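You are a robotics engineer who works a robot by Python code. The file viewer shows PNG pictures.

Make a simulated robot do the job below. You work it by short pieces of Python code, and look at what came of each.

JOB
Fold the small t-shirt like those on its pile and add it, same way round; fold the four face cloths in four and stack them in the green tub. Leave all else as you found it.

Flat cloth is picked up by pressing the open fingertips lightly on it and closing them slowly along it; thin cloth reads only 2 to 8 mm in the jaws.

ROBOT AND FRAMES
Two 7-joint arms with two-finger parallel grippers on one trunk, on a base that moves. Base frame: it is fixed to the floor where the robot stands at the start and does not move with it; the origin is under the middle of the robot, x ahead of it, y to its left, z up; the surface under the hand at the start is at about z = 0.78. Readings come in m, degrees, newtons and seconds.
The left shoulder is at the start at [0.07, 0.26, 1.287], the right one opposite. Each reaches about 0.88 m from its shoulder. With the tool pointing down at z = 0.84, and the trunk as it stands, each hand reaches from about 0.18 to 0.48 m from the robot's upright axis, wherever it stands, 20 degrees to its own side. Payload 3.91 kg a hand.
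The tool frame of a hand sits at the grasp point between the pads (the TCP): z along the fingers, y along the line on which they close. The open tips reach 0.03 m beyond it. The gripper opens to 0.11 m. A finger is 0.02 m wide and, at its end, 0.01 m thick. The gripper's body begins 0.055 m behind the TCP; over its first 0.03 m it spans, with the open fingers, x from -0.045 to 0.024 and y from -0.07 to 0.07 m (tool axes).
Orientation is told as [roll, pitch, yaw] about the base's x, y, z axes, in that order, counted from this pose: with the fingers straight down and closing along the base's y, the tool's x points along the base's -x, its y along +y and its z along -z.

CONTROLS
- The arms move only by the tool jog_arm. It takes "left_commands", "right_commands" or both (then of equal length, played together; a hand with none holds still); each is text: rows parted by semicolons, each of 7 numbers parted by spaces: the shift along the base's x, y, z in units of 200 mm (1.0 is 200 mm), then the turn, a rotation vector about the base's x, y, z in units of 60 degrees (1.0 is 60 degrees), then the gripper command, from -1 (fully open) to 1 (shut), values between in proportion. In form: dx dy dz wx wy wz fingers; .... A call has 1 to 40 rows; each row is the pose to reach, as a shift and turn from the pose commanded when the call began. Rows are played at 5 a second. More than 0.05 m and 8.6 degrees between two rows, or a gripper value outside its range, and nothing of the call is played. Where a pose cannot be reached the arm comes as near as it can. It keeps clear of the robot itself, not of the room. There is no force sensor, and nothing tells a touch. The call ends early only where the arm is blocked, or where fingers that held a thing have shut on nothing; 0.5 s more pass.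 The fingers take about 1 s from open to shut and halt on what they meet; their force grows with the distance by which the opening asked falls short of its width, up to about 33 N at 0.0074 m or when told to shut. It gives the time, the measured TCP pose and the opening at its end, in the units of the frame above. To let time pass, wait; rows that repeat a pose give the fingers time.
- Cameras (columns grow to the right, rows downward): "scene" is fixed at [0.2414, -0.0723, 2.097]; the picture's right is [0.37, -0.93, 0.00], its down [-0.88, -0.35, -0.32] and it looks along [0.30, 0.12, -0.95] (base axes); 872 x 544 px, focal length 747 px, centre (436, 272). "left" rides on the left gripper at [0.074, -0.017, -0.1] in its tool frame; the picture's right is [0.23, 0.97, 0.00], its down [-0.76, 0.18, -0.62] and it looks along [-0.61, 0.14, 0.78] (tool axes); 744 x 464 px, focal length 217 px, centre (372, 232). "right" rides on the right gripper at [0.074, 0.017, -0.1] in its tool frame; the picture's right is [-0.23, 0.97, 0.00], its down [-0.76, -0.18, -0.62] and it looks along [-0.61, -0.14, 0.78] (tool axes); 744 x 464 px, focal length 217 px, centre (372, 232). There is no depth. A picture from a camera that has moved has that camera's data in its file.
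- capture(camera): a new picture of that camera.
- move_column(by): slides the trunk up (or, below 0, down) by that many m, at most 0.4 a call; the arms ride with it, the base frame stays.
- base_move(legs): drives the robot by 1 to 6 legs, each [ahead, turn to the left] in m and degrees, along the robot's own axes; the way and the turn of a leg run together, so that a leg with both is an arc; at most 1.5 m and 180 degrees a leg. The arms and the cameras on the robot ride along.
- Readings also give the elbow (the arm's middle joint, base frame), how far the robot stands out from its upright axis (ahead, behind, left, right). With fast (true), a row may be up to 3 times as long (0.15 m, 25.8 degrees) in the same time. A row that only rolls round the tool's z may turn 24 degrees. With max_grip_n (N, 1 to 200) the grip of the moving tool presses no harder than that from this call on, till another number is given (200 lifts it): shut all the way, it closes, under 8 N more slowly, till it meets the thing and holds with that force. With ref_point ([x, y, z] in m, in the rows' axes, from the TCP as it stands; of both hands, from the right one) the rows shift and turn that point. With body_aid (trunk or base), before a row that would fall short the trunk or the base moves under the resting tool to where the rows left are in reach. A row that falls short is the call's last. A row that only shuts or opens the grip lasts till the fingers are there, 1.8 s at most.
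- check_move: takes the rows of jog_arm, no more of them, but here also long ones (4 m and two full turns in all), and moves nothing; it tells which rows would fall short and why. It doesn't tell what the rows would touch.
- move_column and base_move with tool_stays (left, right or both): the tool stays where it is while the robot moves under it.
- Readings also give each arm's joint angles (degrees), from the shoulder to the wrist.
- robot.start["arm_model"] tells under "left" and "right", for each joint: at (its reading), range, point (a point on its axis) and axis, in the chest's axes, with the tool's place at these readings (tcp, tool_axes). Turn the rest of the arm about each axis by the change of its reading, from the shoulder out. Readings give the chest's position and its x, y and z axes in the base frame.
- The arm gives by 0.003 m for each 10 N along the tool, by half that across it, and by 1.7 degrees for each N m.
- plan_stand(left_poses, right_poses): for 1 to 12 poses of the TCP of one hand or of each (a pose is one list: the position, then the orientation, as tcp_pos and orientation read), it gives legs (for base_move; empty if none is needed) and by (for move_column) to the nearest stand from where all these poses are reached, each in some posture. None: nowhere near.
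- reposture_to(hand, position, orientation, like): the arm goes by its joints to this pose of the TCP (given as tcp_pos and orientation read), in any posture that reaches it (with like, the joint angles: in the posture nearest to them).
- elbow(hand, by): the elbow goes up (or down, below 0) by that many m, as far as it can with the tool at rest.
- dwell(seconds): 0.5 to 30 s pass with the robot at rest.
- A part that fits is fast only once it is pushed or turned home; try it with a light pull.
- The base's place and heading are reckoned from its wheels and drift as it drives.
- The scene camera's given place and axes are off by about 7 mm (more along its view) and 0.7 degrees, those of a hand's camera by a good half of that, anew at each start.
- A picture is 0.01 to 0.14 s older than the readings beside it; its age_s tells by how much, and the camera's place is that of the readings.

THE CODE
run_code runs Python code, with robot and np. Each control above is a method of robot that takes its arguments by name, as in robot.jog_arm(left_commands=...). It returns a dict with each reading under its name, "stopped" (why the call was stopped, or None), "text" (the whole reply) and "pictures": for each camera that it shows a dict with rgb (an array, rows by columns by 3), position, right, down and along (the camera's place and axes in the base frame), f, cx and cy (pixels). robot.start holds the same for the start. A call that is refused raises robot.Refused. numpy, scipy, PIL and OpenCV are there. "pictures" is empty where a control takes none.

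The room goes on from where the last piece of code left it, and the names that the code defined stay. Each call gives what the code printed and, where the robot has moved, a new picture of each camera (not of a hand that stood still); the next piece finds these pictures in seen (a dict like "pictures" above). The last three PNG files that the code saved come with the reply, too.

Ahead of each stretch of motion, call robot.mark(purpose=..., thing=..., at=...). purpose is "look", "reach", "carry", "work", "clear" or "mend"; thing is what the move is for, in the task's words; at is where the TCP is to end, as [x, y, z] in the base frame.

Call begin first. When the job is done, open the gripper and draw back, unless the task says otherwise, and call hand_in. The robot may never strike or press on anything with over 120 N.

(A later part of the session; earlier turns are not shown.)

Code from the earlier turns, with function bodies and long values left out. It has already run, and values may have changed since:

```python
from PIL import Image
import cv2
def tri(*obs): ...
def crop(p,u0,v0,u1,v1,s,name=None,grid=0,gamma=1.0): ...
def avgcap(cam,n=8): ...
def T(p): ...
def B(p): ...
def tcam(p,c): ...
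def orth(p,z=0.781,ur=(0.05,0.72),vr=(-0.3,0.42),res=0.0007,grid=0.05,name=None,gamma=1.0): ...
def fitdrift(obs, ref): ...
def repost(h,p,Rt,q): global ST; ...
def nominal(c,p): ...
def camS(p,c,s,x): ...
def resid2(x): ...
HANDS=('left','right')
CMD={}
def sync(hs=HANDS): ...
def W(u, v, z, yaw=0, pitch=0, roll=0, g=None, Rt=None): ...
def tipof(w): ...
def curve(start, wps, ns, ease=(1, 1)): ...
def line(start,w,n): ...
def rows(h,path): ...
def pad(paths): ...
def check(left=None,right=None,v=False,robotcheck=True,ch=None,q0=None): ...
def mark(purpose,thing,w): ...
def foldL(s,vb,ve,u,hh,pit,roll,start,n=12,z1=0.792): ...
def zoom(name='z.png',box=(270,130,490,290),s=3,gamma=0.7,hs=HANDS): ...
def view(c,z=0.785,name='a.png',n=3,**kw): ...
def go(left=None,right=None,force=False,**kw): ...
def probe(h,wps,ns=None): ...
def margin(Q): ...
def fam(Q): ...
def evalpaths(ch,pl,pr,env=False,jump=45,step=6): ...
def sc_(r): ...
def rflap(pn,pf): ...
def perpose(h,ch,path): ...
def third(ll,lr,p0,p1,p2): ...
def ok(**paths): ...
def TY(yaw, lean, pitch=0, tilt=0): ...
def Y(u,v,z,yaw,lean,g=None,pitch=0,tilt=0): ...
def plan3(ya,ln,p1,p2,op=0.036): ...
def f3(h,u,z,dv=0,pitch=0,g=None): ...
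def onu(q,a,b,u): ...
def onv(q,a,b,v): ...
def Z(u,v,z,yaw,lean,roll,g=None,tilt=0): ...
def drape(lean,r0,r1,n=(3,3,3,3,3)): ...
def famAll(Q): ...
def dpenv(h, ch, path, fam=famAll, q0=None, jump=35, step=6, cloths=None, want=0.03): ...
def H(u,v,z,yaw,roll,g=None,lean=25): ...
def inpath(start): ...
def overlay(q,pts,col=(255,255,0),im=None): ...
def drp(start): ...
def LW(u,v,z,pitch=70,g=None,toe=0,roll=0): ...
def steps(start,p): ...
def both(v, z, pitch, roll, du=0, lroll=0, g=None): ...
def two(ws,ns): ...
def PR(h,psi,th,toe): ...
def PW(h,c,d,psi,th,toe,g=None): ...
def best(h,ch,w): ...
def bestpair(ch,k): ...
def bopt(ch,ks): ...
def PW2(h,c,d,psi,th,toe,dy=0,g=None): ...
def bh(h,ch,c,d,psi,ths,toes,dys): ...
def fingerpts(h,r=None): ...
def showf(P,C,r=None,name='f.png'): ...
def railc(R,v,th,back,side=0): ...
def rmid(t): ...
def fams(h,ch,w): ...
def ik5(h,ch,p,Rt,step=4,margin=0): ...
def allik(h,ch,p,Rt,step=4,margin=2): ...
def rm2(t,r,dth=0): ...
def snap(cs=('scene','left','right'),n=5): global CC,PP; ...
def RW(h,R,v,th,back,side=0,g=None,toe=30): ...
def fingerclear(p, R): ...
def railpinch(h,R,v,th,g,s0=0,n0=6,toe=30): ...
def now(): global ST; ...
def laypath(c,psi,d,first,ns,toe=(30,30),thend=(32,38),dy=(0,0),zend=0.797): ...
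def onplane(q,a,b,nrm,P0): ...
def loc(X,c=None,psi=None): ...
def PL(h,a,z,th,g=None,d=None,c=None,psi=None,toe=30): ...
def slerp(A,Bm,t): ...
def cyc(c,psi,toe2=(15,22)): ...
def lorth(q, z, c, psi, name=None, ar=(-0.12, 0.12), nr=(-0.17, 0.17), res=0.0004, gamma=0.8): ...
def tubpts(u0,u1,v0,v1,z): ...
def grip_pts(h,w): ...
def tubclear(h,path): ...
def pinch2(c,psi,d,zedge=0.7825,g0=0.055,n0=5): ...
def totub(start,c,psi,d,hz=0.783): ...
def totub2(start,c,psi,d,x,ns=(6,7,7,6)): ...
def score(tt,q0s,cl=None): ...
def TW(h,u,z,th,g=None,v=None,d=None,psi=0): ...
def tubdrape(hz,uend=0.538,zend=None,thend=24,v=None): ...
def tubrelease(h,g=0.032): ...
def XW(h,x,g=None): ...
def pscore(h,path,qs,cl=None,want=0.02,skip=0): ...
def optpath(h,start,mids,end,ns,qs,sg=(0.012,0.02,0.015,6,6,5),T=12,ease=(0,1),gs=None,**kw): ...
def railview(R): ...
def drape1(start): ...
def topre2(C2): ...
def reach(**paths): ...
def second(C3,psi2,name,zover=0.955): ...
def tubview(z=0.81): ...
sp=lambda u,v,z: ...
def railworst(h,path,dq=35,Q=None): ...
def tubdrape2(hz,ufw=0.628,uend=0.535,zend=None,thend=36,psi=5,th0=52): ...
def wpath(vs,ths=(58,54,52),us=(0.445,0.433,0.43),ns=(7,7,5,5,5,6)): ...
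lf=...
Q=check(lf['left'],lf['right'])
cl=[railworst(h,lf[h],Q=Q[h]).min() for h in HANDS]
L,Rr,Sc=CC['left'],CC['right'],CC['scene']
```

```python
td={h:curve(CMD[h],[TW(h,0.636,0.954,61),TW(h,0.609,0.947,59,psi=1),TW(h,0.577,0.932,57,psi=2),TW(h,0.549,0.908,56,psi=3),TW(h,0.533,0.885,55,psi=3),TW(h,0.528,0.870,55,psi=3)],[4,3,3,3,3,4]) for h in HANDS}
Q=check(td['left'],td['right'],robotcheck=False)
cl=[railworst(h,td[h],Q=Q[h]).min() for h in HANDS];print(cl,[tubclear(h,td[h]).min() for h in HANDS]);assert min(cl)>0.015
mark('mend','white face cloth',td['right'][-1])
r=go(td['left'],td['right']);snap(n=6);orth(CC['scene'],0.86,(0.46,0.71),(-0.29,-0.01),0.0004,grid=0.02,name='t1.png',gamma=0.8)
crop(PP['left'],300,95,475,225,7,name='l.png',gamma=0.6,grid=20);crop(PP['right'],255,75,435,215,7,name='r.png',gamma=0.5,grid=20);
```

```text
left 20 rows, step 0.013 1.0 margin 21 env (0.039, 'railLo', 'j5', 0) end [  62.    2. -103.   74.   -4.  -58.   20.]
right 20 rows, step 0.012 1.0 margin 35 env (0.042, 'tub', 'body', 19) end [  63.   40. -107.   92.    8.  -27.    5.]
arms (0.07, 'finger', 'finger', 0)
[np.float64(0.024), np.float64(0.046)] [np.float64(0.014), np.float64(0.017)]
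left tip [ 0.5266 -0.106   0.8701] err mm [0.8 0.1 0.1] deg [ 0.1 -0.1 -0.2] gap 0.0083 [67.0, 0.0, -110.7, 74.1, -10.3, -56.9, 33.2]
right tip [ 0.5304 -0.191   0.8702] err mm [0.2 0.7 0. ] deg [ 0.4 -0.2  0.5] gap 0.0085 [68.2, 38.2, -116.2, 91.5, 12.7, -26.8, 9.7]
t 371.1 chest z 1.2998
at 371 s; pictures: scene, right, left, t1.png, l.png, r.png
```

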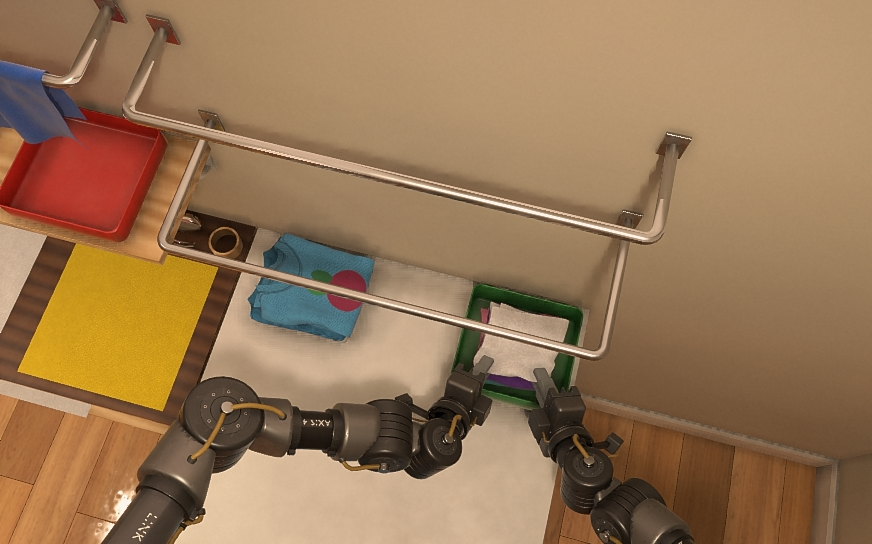

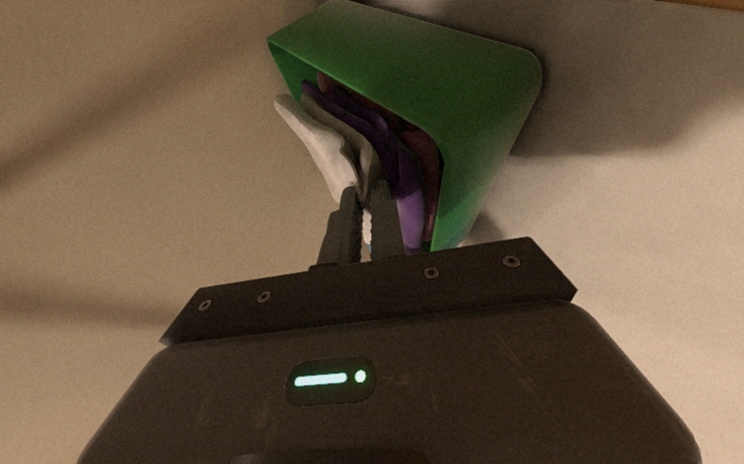

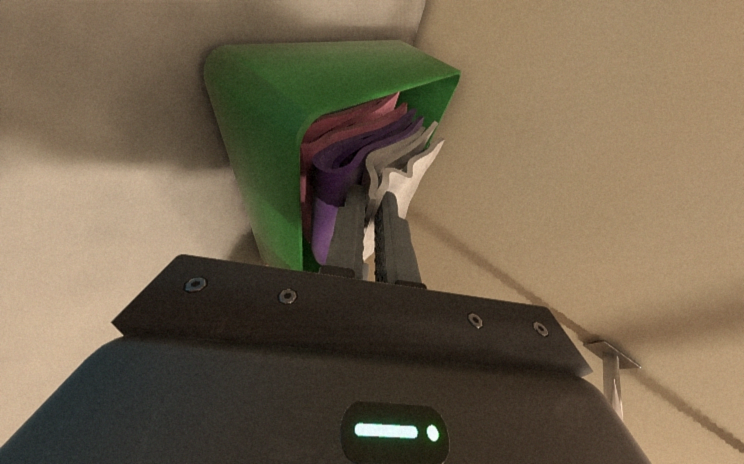

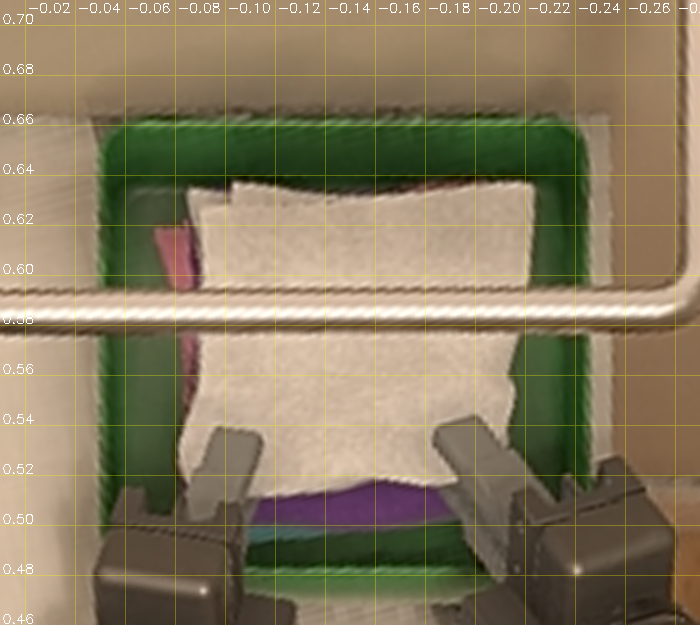

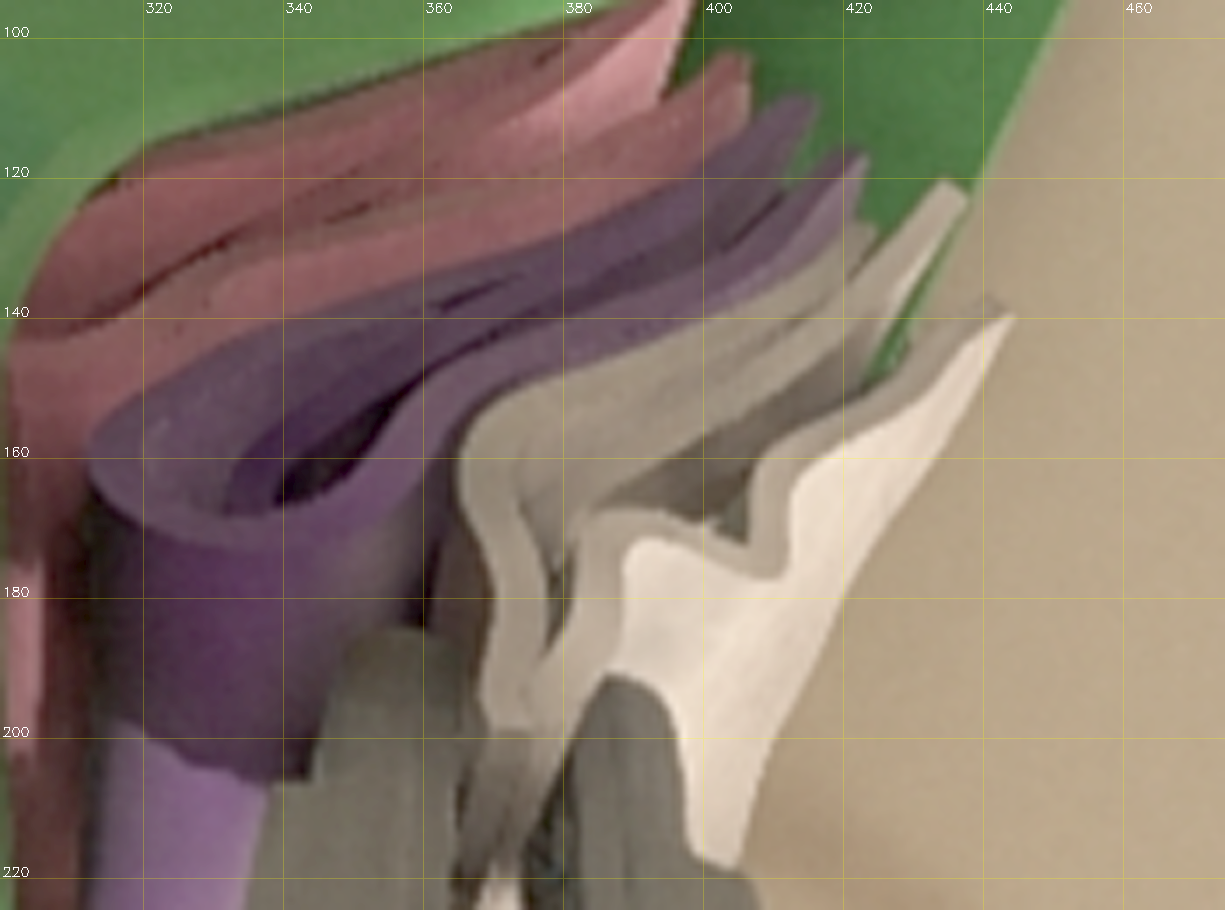

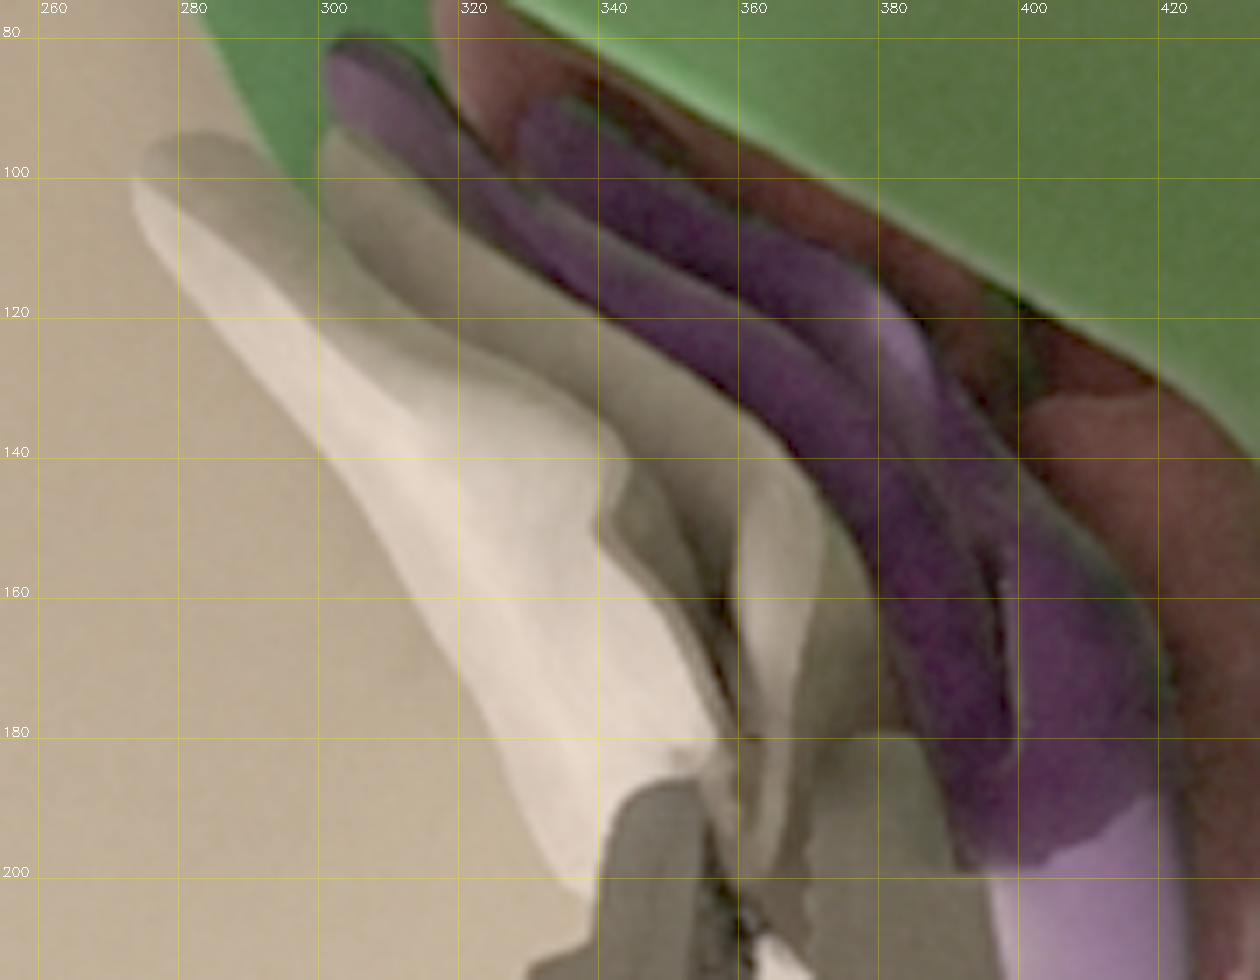

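```python
rl={h:tubrelease(h,0.03) for h in HANDS}
up={'left':curve(rl['left'][-1],[XW('left',(0.488,-0.088,0.935,2,55,18))],[4],(0,1)),'right':curve(rl['right'][-1],[XW('right',(0.49,-0.203,0.935,2,55,23))],[4],(0,1))}
print([tubclear(h,rl[h]+up[h]).min() for h in HANDS])
mark('clear','white face cloth',up['right'][-1])
r=go(rl['left']+up['left'],rl['right']+up['right']);snap(n=6);orth(CC['scene'],0.865,(0.46,0.71),(-0.29,-0.01),0.0004,grid=0.02,name='t1.png',gamma=0.8)
crop(PP['left'],220,30,450,250,5,name='l.png',gamma=0.6,grid=20);crop(PP['right'],280,0,530,230,5,name='r.png',gamma=0.5,grid=20);
```

```text
[np.float64(0.014), np.float64(0.018)]
left tip [ 0.4886 -0.088   0.9346] err mm [ 0.6 -0.  -0.5] deg [ 0.1 -0.1 -0.1] gap 0.0302 [69.9, 8.0, -103.5, 93.7, -19.3, -65.4, 35.2]
right tip [ 0.4904 -0.2037  0.9354] err mm [ 0.4 -0.7  0.4] deg [-0.1 -0.1  0.1] gap 0.03 [74.3, 46.5, -115.9, 108.5, 8.3, -34.9, 9.9]
t 373.6 chest z 1.2998
at 374 s; pictures: scene, right, left, t1.png, l.png, r.png
```

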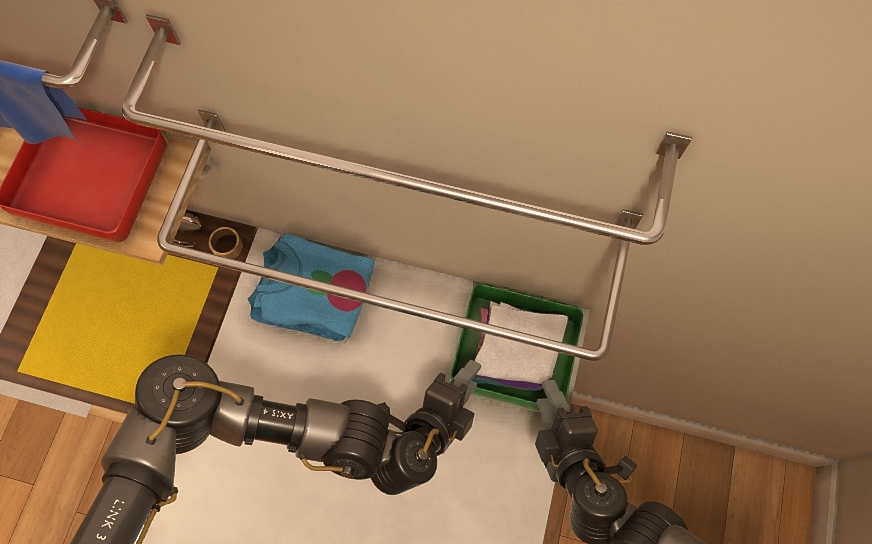

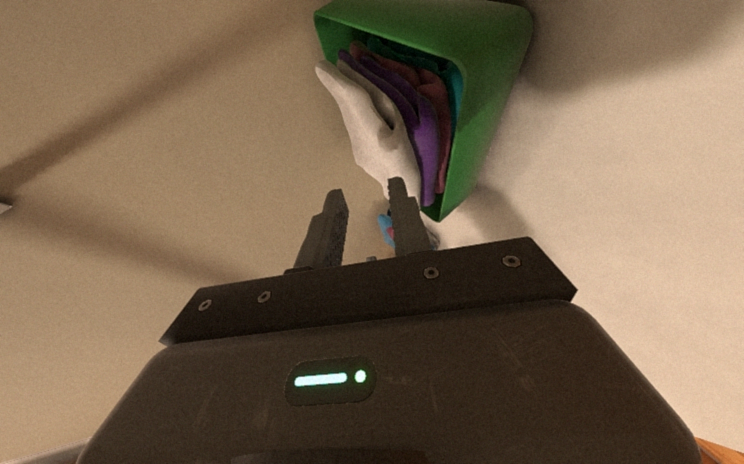

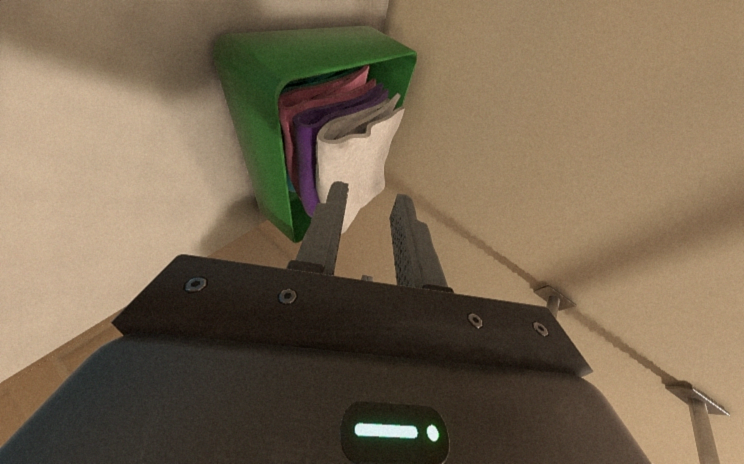

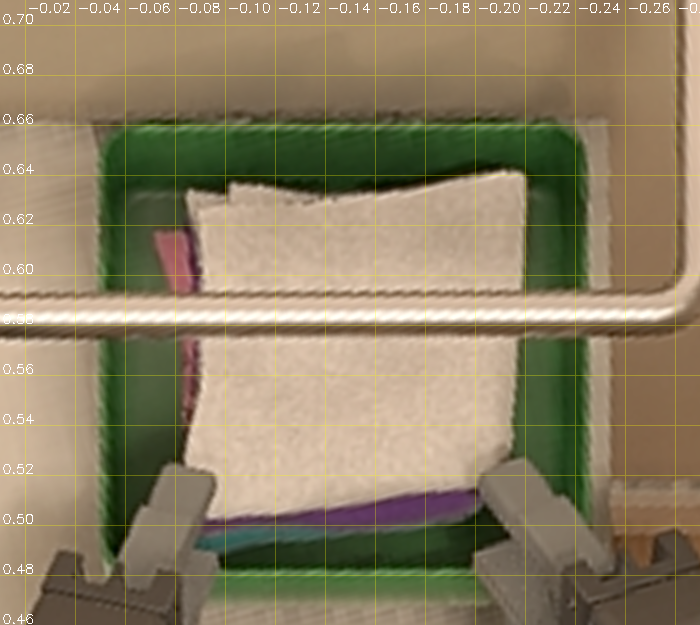

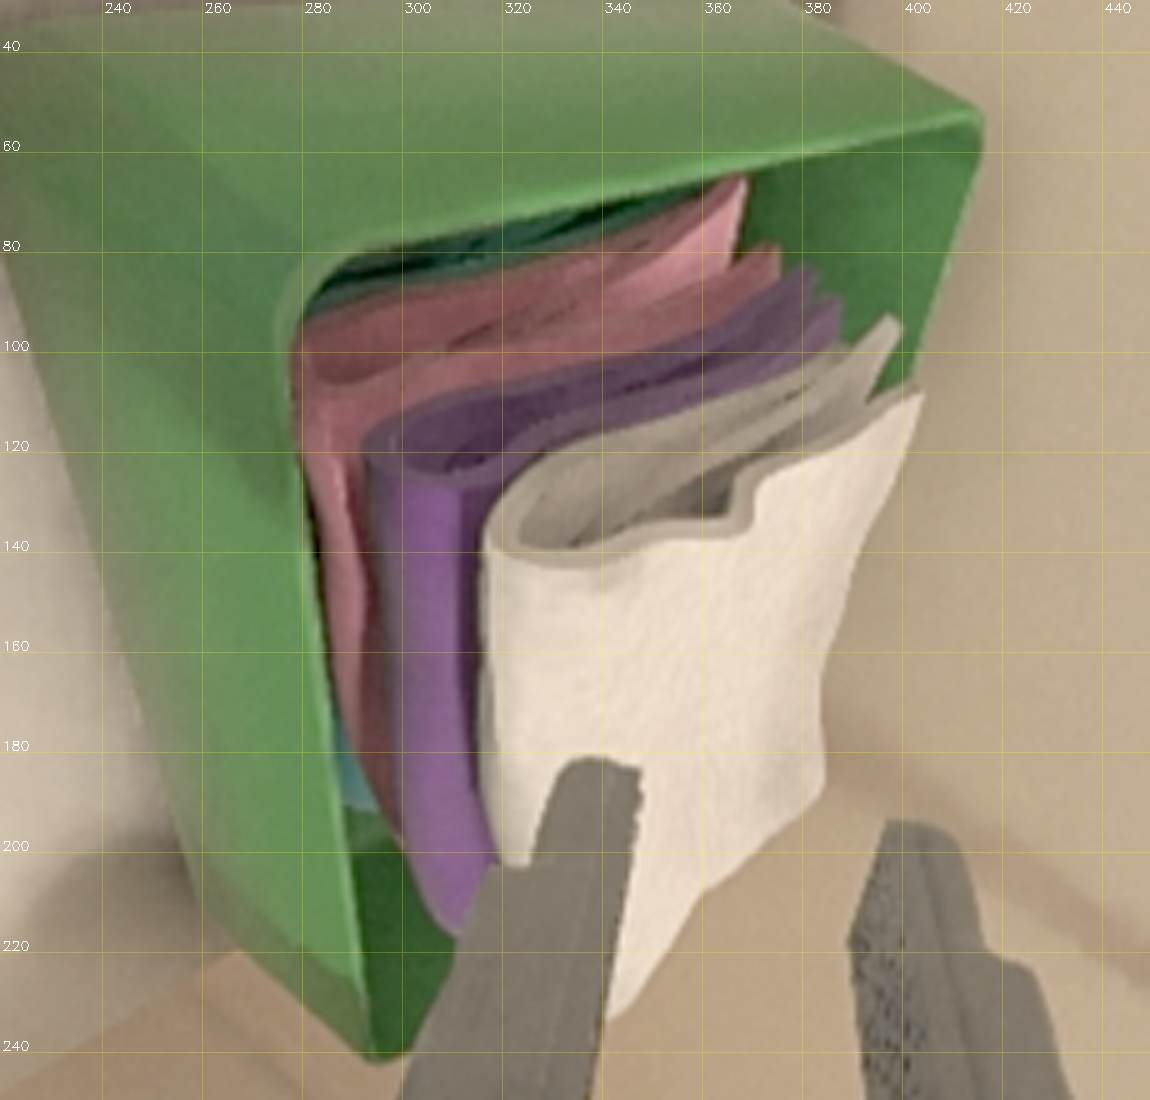

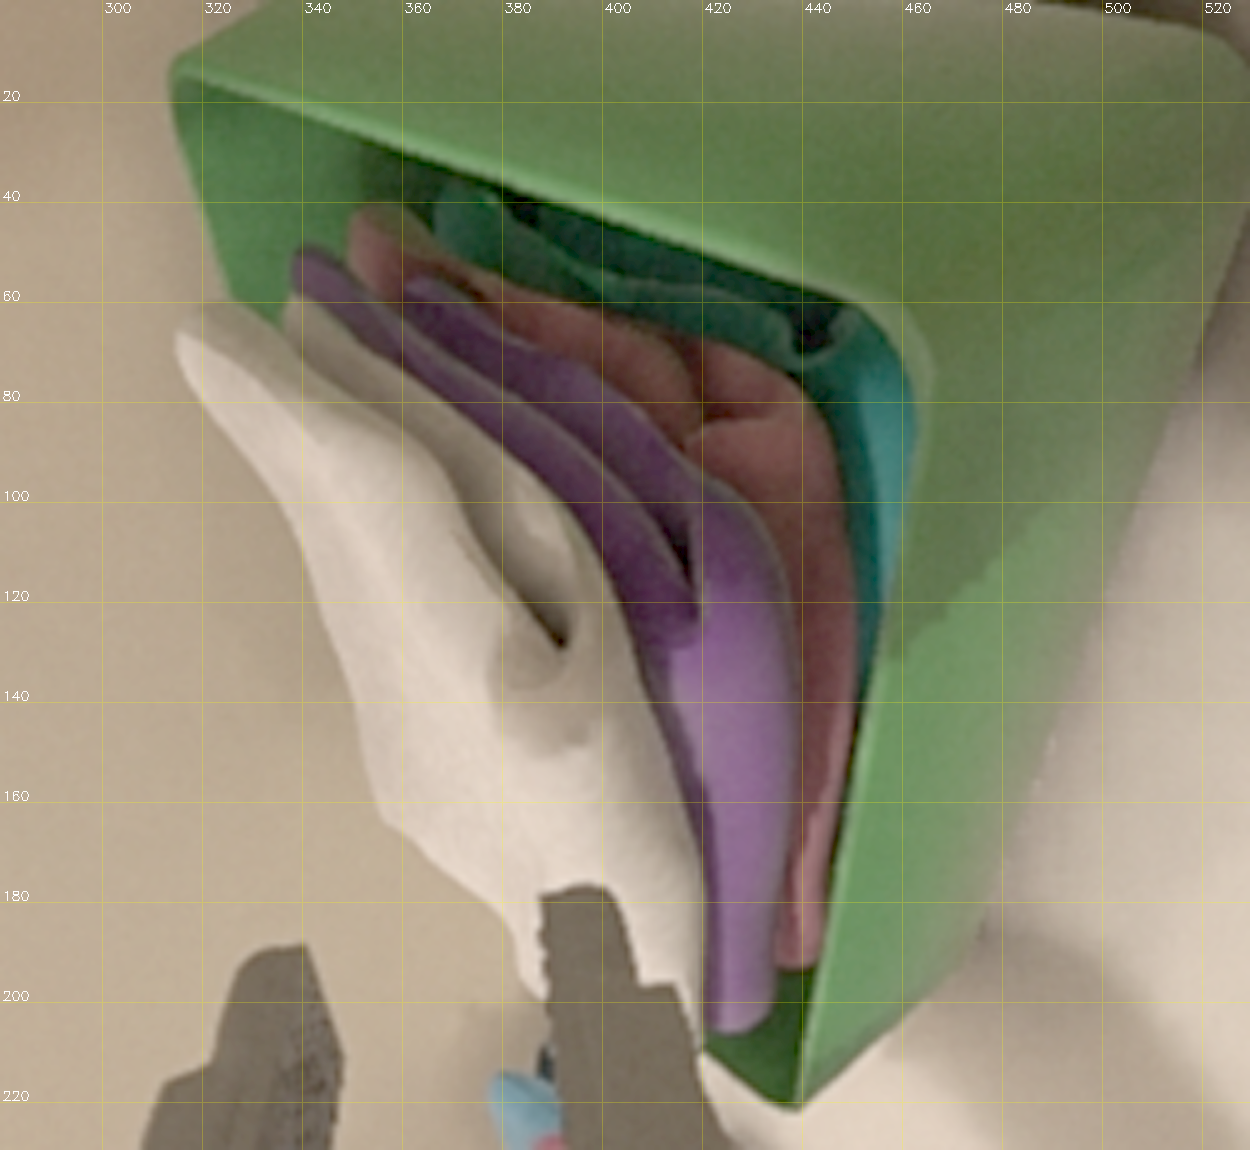

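```python
L,Rr,Sc=CC['left'],CC['right'],CC['scene']
print('white far right',tri((Rr,316,67),sp(0.641,-0.218,0.865)),tri((Rr,316,67),(L,384,185)))
print('white far left top',tri((L,403,108),sp(0.628,-0.09,0.865)),'2nd',tri((L,398,94),sp(0.634,-0.086,0.865)))
for nm,px in (('white hinge L top',(335,143)),('white hinge L nose',(317,135)),('white bottom',(335,119)),('bump',(368,135)),('purple nose',(292,118)),('pink nose',(278,98))): print(nm,onv(L,*px,-0.085).round(3))
for nm,px in (('white hinge R top',(385,137)),('white top mid',(362,95)),('white bottom',(390,100)),('purple hinge',(415,130))): print(nm,onv(Rr,*px,-0.208).round(3))
```

```text
white far right (array([ 0.637 , -0.2167,  0.8767]), [0.0002, 0.0002]) (array([ 0.6428, -0.2137,  0.8738]), [0.0003, 0.0003])
white far left top (array([ 0.6263, -0.0905,  0.8694]), [0.0006, 0.0006]) 2nd (array([ 0.638 , -0.0861,  0.8524]), [0.0003, 0.0003])
white hinge L top [ 0.508 -0.085  0.879]
white hinge L nose [ 0.504 -0.085  0.865]
white bottom [ 0.532 -0.085  0.856]
bump [ 0.54  -0.085  0.886]
purple nose [ 0.502 -0.085  0.838]
pink nose [ 0.512 -0.085  0.81 ]
white hinge R top [ 0.518 -0.208  0.893]
white top mid [ 0.574 -0.208  0.871]
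white bottom [ 0.548 -0.208  0.861]
purple hinge [ 0.506 -0.208  0.874]
at 374 s; pictures: none, as the robot has not moved
```

```python
D2=0.041
pt={h:curve(CMD[h],[TW(h,0.538,0.918,58,0.004,v=-0.150,psi=3),TW(h,0.545,0.858,58,v=-0.150,psi=3)],[5,7]) for h in HANDS}
off={h:curve(pt[h][-1],[TW(h,0.541,0.905,58,v=-0.150,psi=3),PW(h,(0.488,-0.1455,0.935),0.0575,2,55,{'left':18,'right':23}[h],0.03)],[5,5]) for h in HANDS}
Q=check(pt['left']+off['left'],pt['right']+off['right'])
print([tubclear(h,pt[h]+off[h]).min() for h in HANDS],[grip_pts(h,pt[h][-1])[:136,2].min() for h in HANDS])
```

```text
left 22 rows, step 0.018 1.2 margin 22 env (0.028, 'tub', 'body', 11) end [ 61.  10. -94.  95. -10. -67.  16.]
right 22 rows, step 0.017 0.9 margin 31 env (0.019, 'tub', 'body', 11) end [  68.   48. -106.  109.    4.  -35.    7.]
arms (0.066, 'finger', 'finger', 4)
every row is in reach
[np.float64(0.011), np.float64(0.014)] [np.float64(0.8479268538695823), np.float64(0.8430956548036952)]
at 374 s; pictures: scene
```

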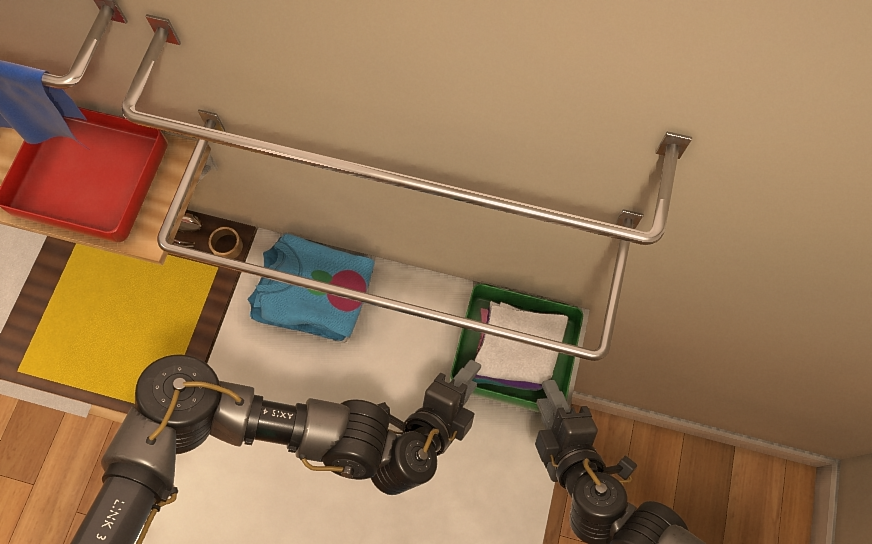

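```python
pt={h:curve(CMD[h],[TW(h,0.539,0.918,58,0.004,v=-0.150,psi=3),TW(h,0.544,0.860,58,v=-0.150,psi=3)],[5,7]) for h in HANDS}
mark('work','stack of face cloths',pt['right'][-1])
r=go(pt['left'],pt['right']);snap(n=2);tubview(0.86)
```

```text
left tip [ 0.5417 -0.1091  0.8603] err mm [-0.2 -0.   0.2] deg [ 0.2 -0.1 -0.1] gap 0.0045 [67.2, -2.8, -116.2, 68.2, -5.1, -54.7, 33.4]
right tip [ 0.5454 -0.1909  0.8607] err mm [-0.7 -0.2  0.7] deg [ 0.2 -0.   0.3] gap 0.0041 [66.5, 36.0, -117.0, 86.3, 17.0, -24.9, 7.9]
t 376.5 chest z 1.2997
at 376 s; pictures: scene, right, left, h.png, t1.png
```

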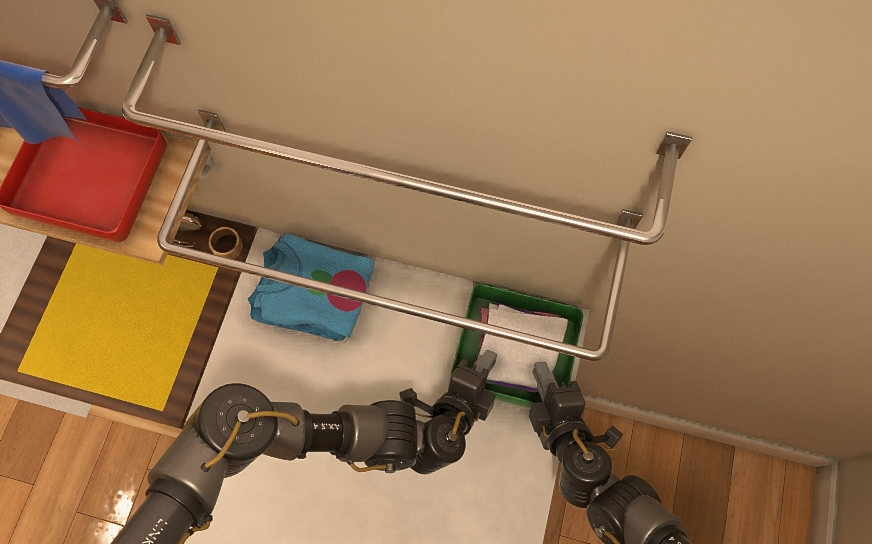

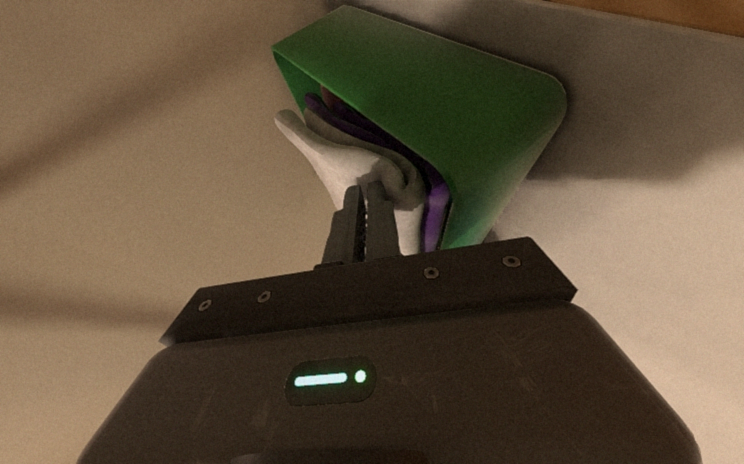

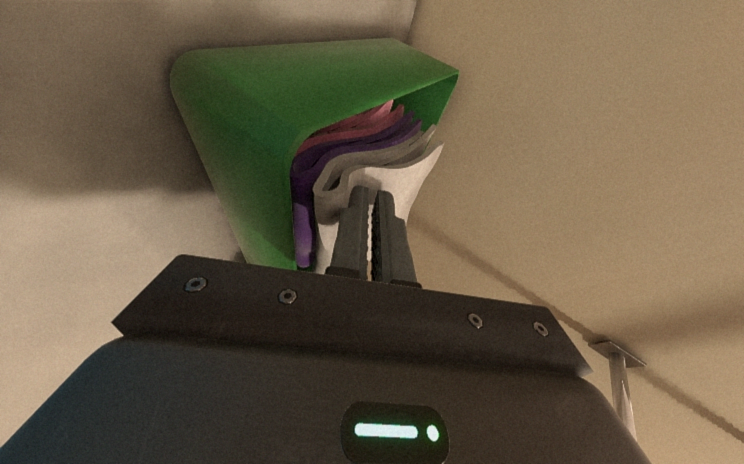

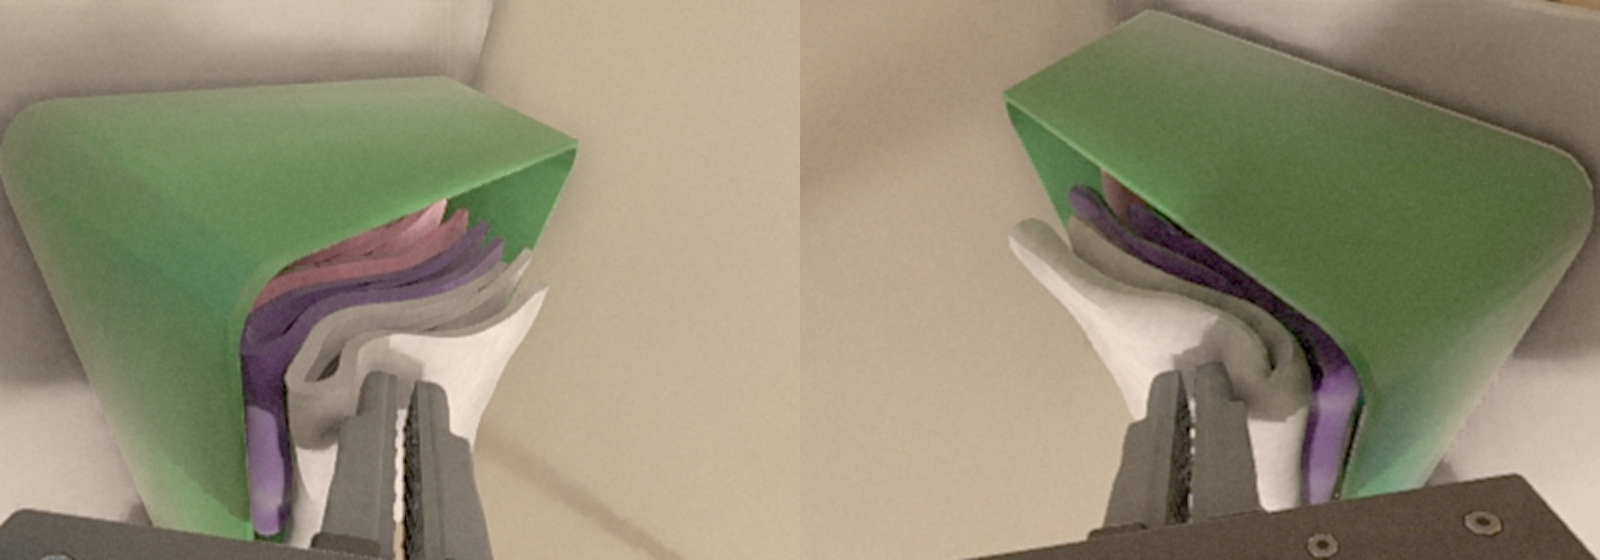

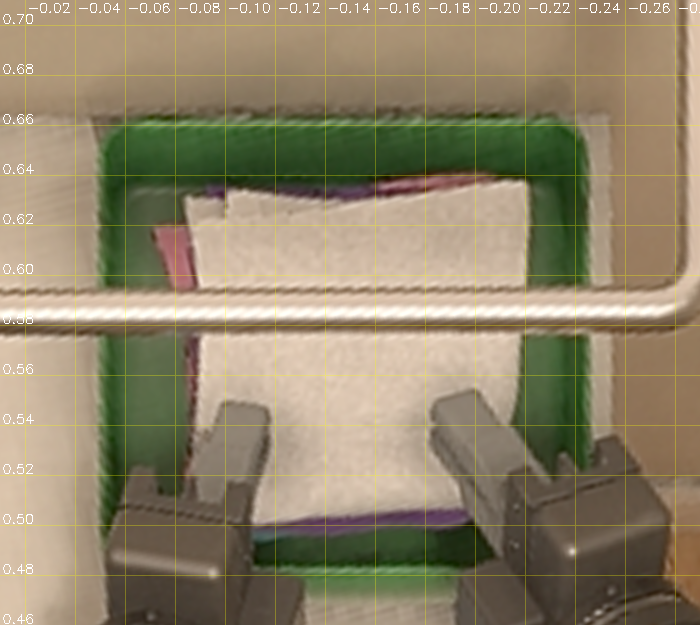

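```python
fin={'left':XW('left',(0.43,-0.055,0.975,0,52,26),0.11),'right':XW('right',(0.44,-0.21,0.975,0,52,30),0.11)}
off={h:curve(CMD[h],[TW(h,0.541,0.912,58,0.008,v=-0.150,psi=3),fin[h]],[5,9]) for h in HANDS}
Q=check(off['left'],off['right']);print([tubclear(h,off[h]).min() for h in HANDS],[[round(grip_pts(h,w)[:136,2].min(),3) for w in off[h]] for h in HANDS])
mark('clear','stack of face cloths',fin['right'])
r=go(off['left'],off['right']);snap(n=6);orth(CC['scene'],0.865,(0.46,0.71),(-0.29,-0.01),0.0004,grid=0.02,name='t1.png',gamma=0.8)
crop(PP['left'],200,30,460,250,4.5,name='l.png',gamma=0.6,grid=20);crop(PP['right'],300,20,560,240,4.5,name='r.png',gamma=0.55,grid=20);
```

```text
left 14 rows, step 0.022 2.3 margin 20 env (0.032, 'tub', 'body', 0) end [  74.   19. -104.  113.  -20.  -62.   38.]
right 14 rows, step 0.019 1.4 margin 24 env (0.024, 'tub', 'body', 0) end [  74.   55. -110.  120.    1.  -32.   12.]
arms (0.066, 'finger', 'finger', 0)
every row is in reach
[np.float64(0.016), np.float64(0.019)] [[np.float64(0.854), np.float64(0.864), np.float64(0.877), np.float64(0.891), np.float64(0.902), np.float64(0.907), np.float64(0.912), np.float64(0.917), np.float64(0.921), np.float64(0.926), np.float64(0.929), np.float64(0.93), np.float64(0.929), np.float64(0.926)], [np.float64(0.849), np.float64(0.859), np.float64(0.873), np.float64(0.886), np.float64(0.897), np.float64(0.902), np.float64(0.907), np.float64(0.911), np.float64(0.916), np.float64(0.92), np.float64(0.923), np.float64(0.924), np.float64(0.923), np.float64(0.92)]]
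left tip [ 0.4299 -0.0552  0.9743] err mm [-0.1 -0.2 -0.7] deg [0.  0.1 0.1] gap 0.11 [73.4, 19.0, -103.3, 113.1, -20.8, -62.8, 37.7]
right tip [ 0.4399 -0.21    0.9745] err mm [-0.2  0.1 -0.5] deg [-0.2 -0.2 -0.2] gap 0.1096 [78.9, 54.2, -117.1, 119.8, 4.8, -32.6, 12.8]
t 379.8 chest z 1.2995
at 380 s; pictures: scene, right, left, t1.png, l.png, r.png
```

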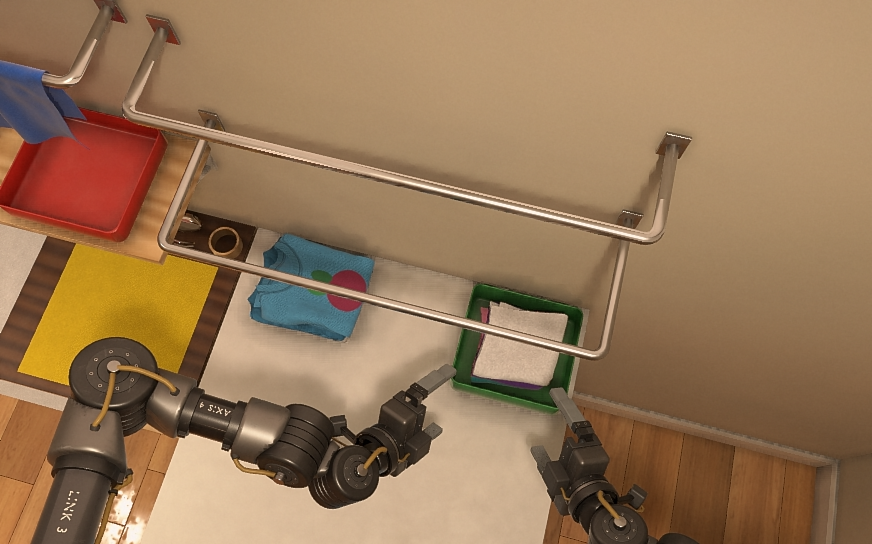

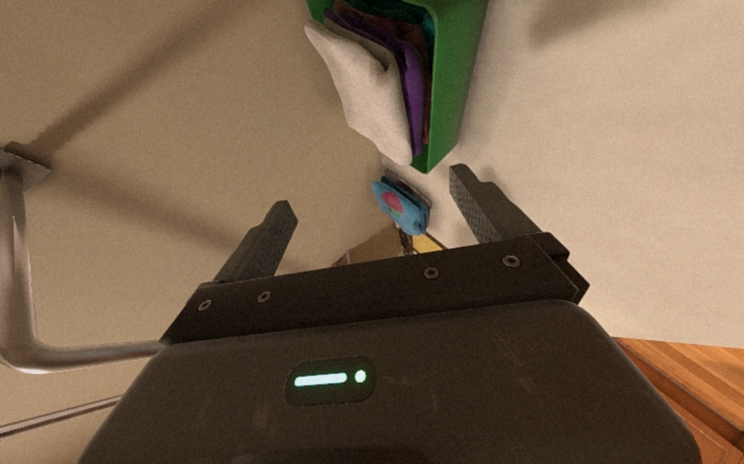

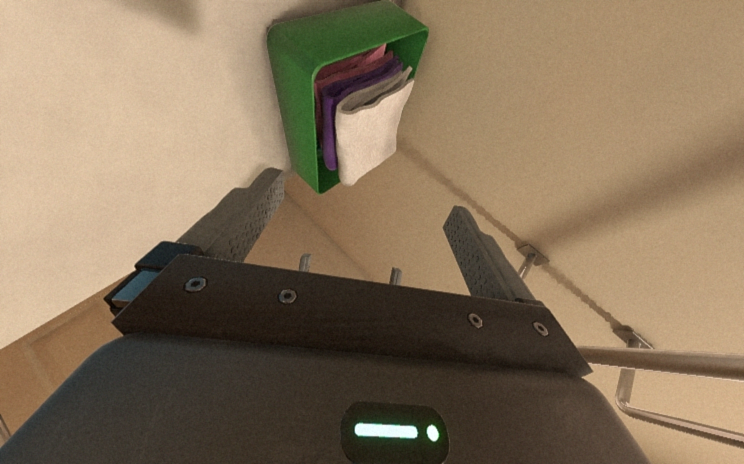

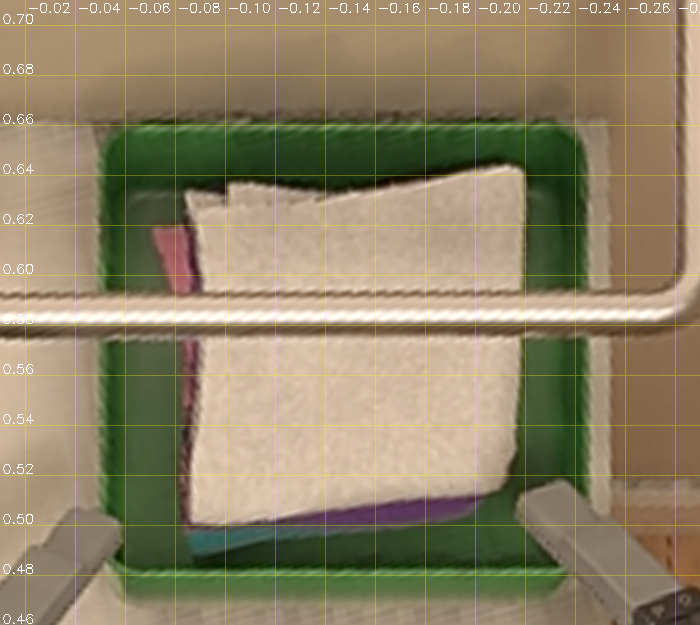

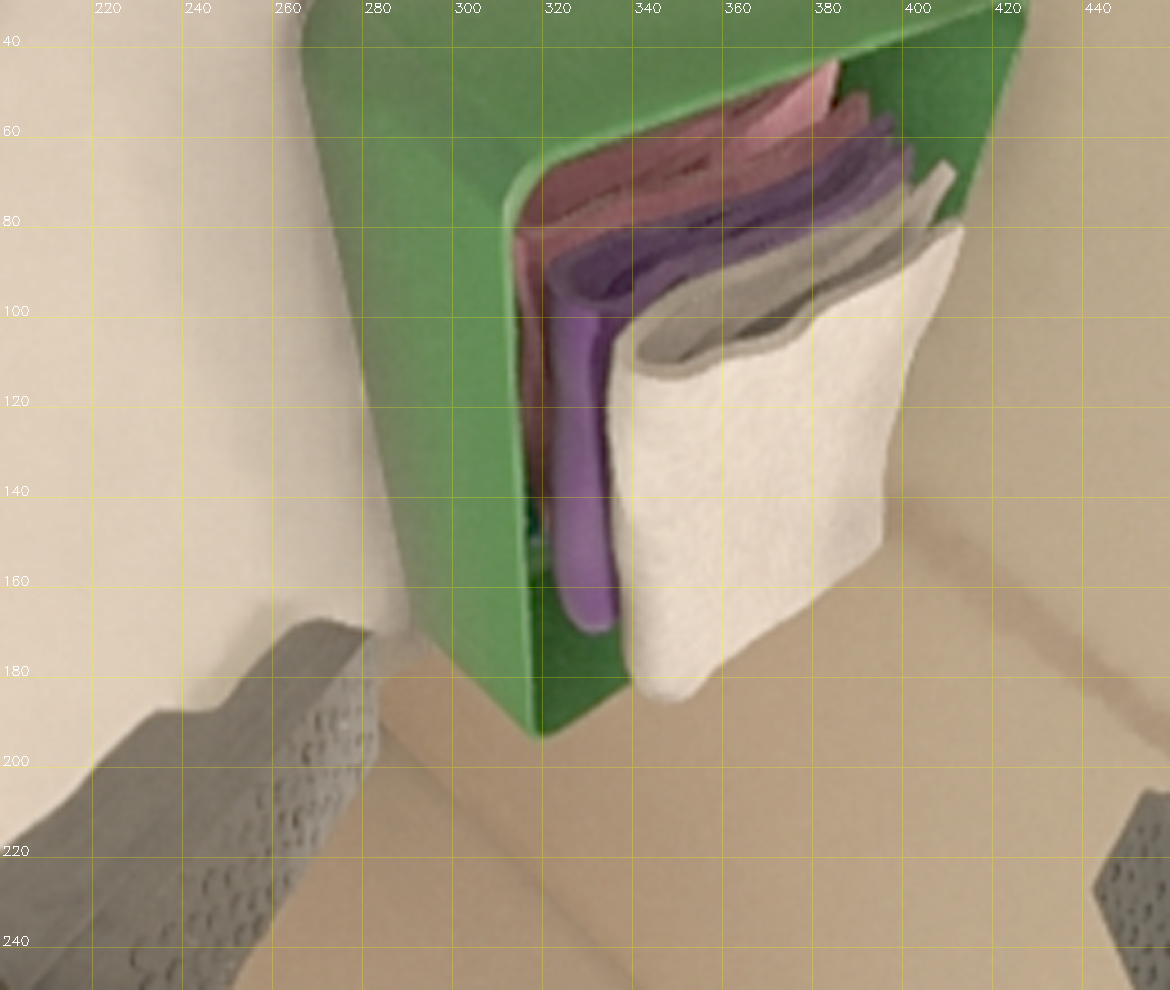

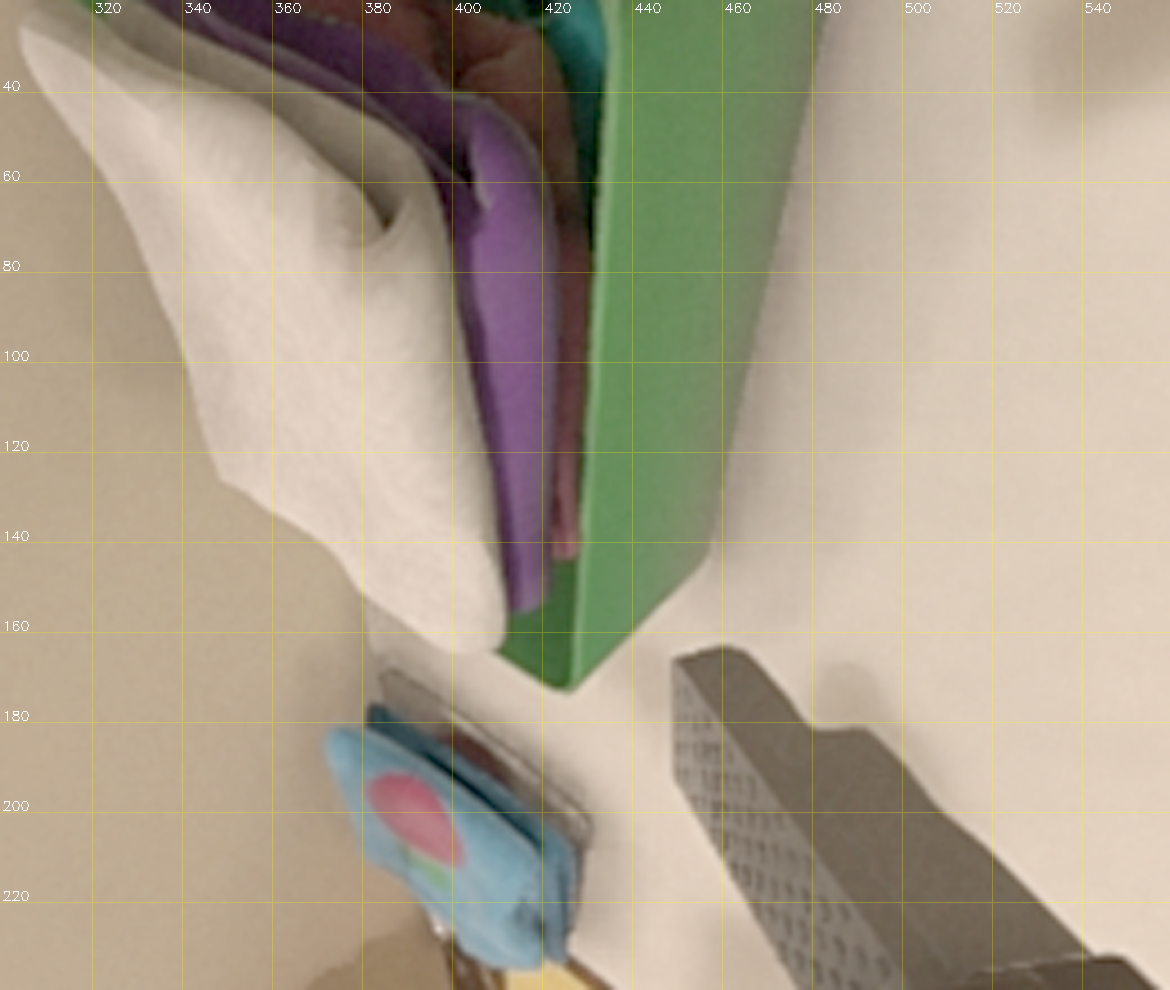

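```python
L,Rr,Sc=CC['left'],CC['right'],CC['scene']
print('white corners',tri((Rr,305,27),(L,395,148)),tri((Rr,348,126),(L,413,81)),'hinge',onv(L,348,114,-0.085).round(3),onv(Rr,380,74,-0.208).round(3))
a=robot.start['pictures']['scene']['rgb'];b=avgcap('scene',4)['rgb']
Image.fromarray(np.vstack([crop(a,0,60,660,440,2,gamma=0.85),crop(b,0,60,660,440,2,gamma=0.85)])).save('cmp.png')
d=np.abs(cv2.GaussianBlur(a,(5,5),0).astype(float)-cv2.GaussianBlur(b,(5,5),0)).max(2)
Image.fromarray(cv2.resize(np.clip(d*4,0,255).astype(np.uint8),None,fx=1.5,fy=1.5)).save('diff.png')
```

```text
white corners (array([ 0.6438, -0.2131,  0.873 ]), [0.0009, 0.0009]) (array([ 0.6242, -0.0901,  0.8732]), [0.0022, 0.0022]) hinge [ 0.503 -0.085  0.877] [ 0.521 -0.208  0.881]
at 380 s; pictures: cmp.png, diff.png
```

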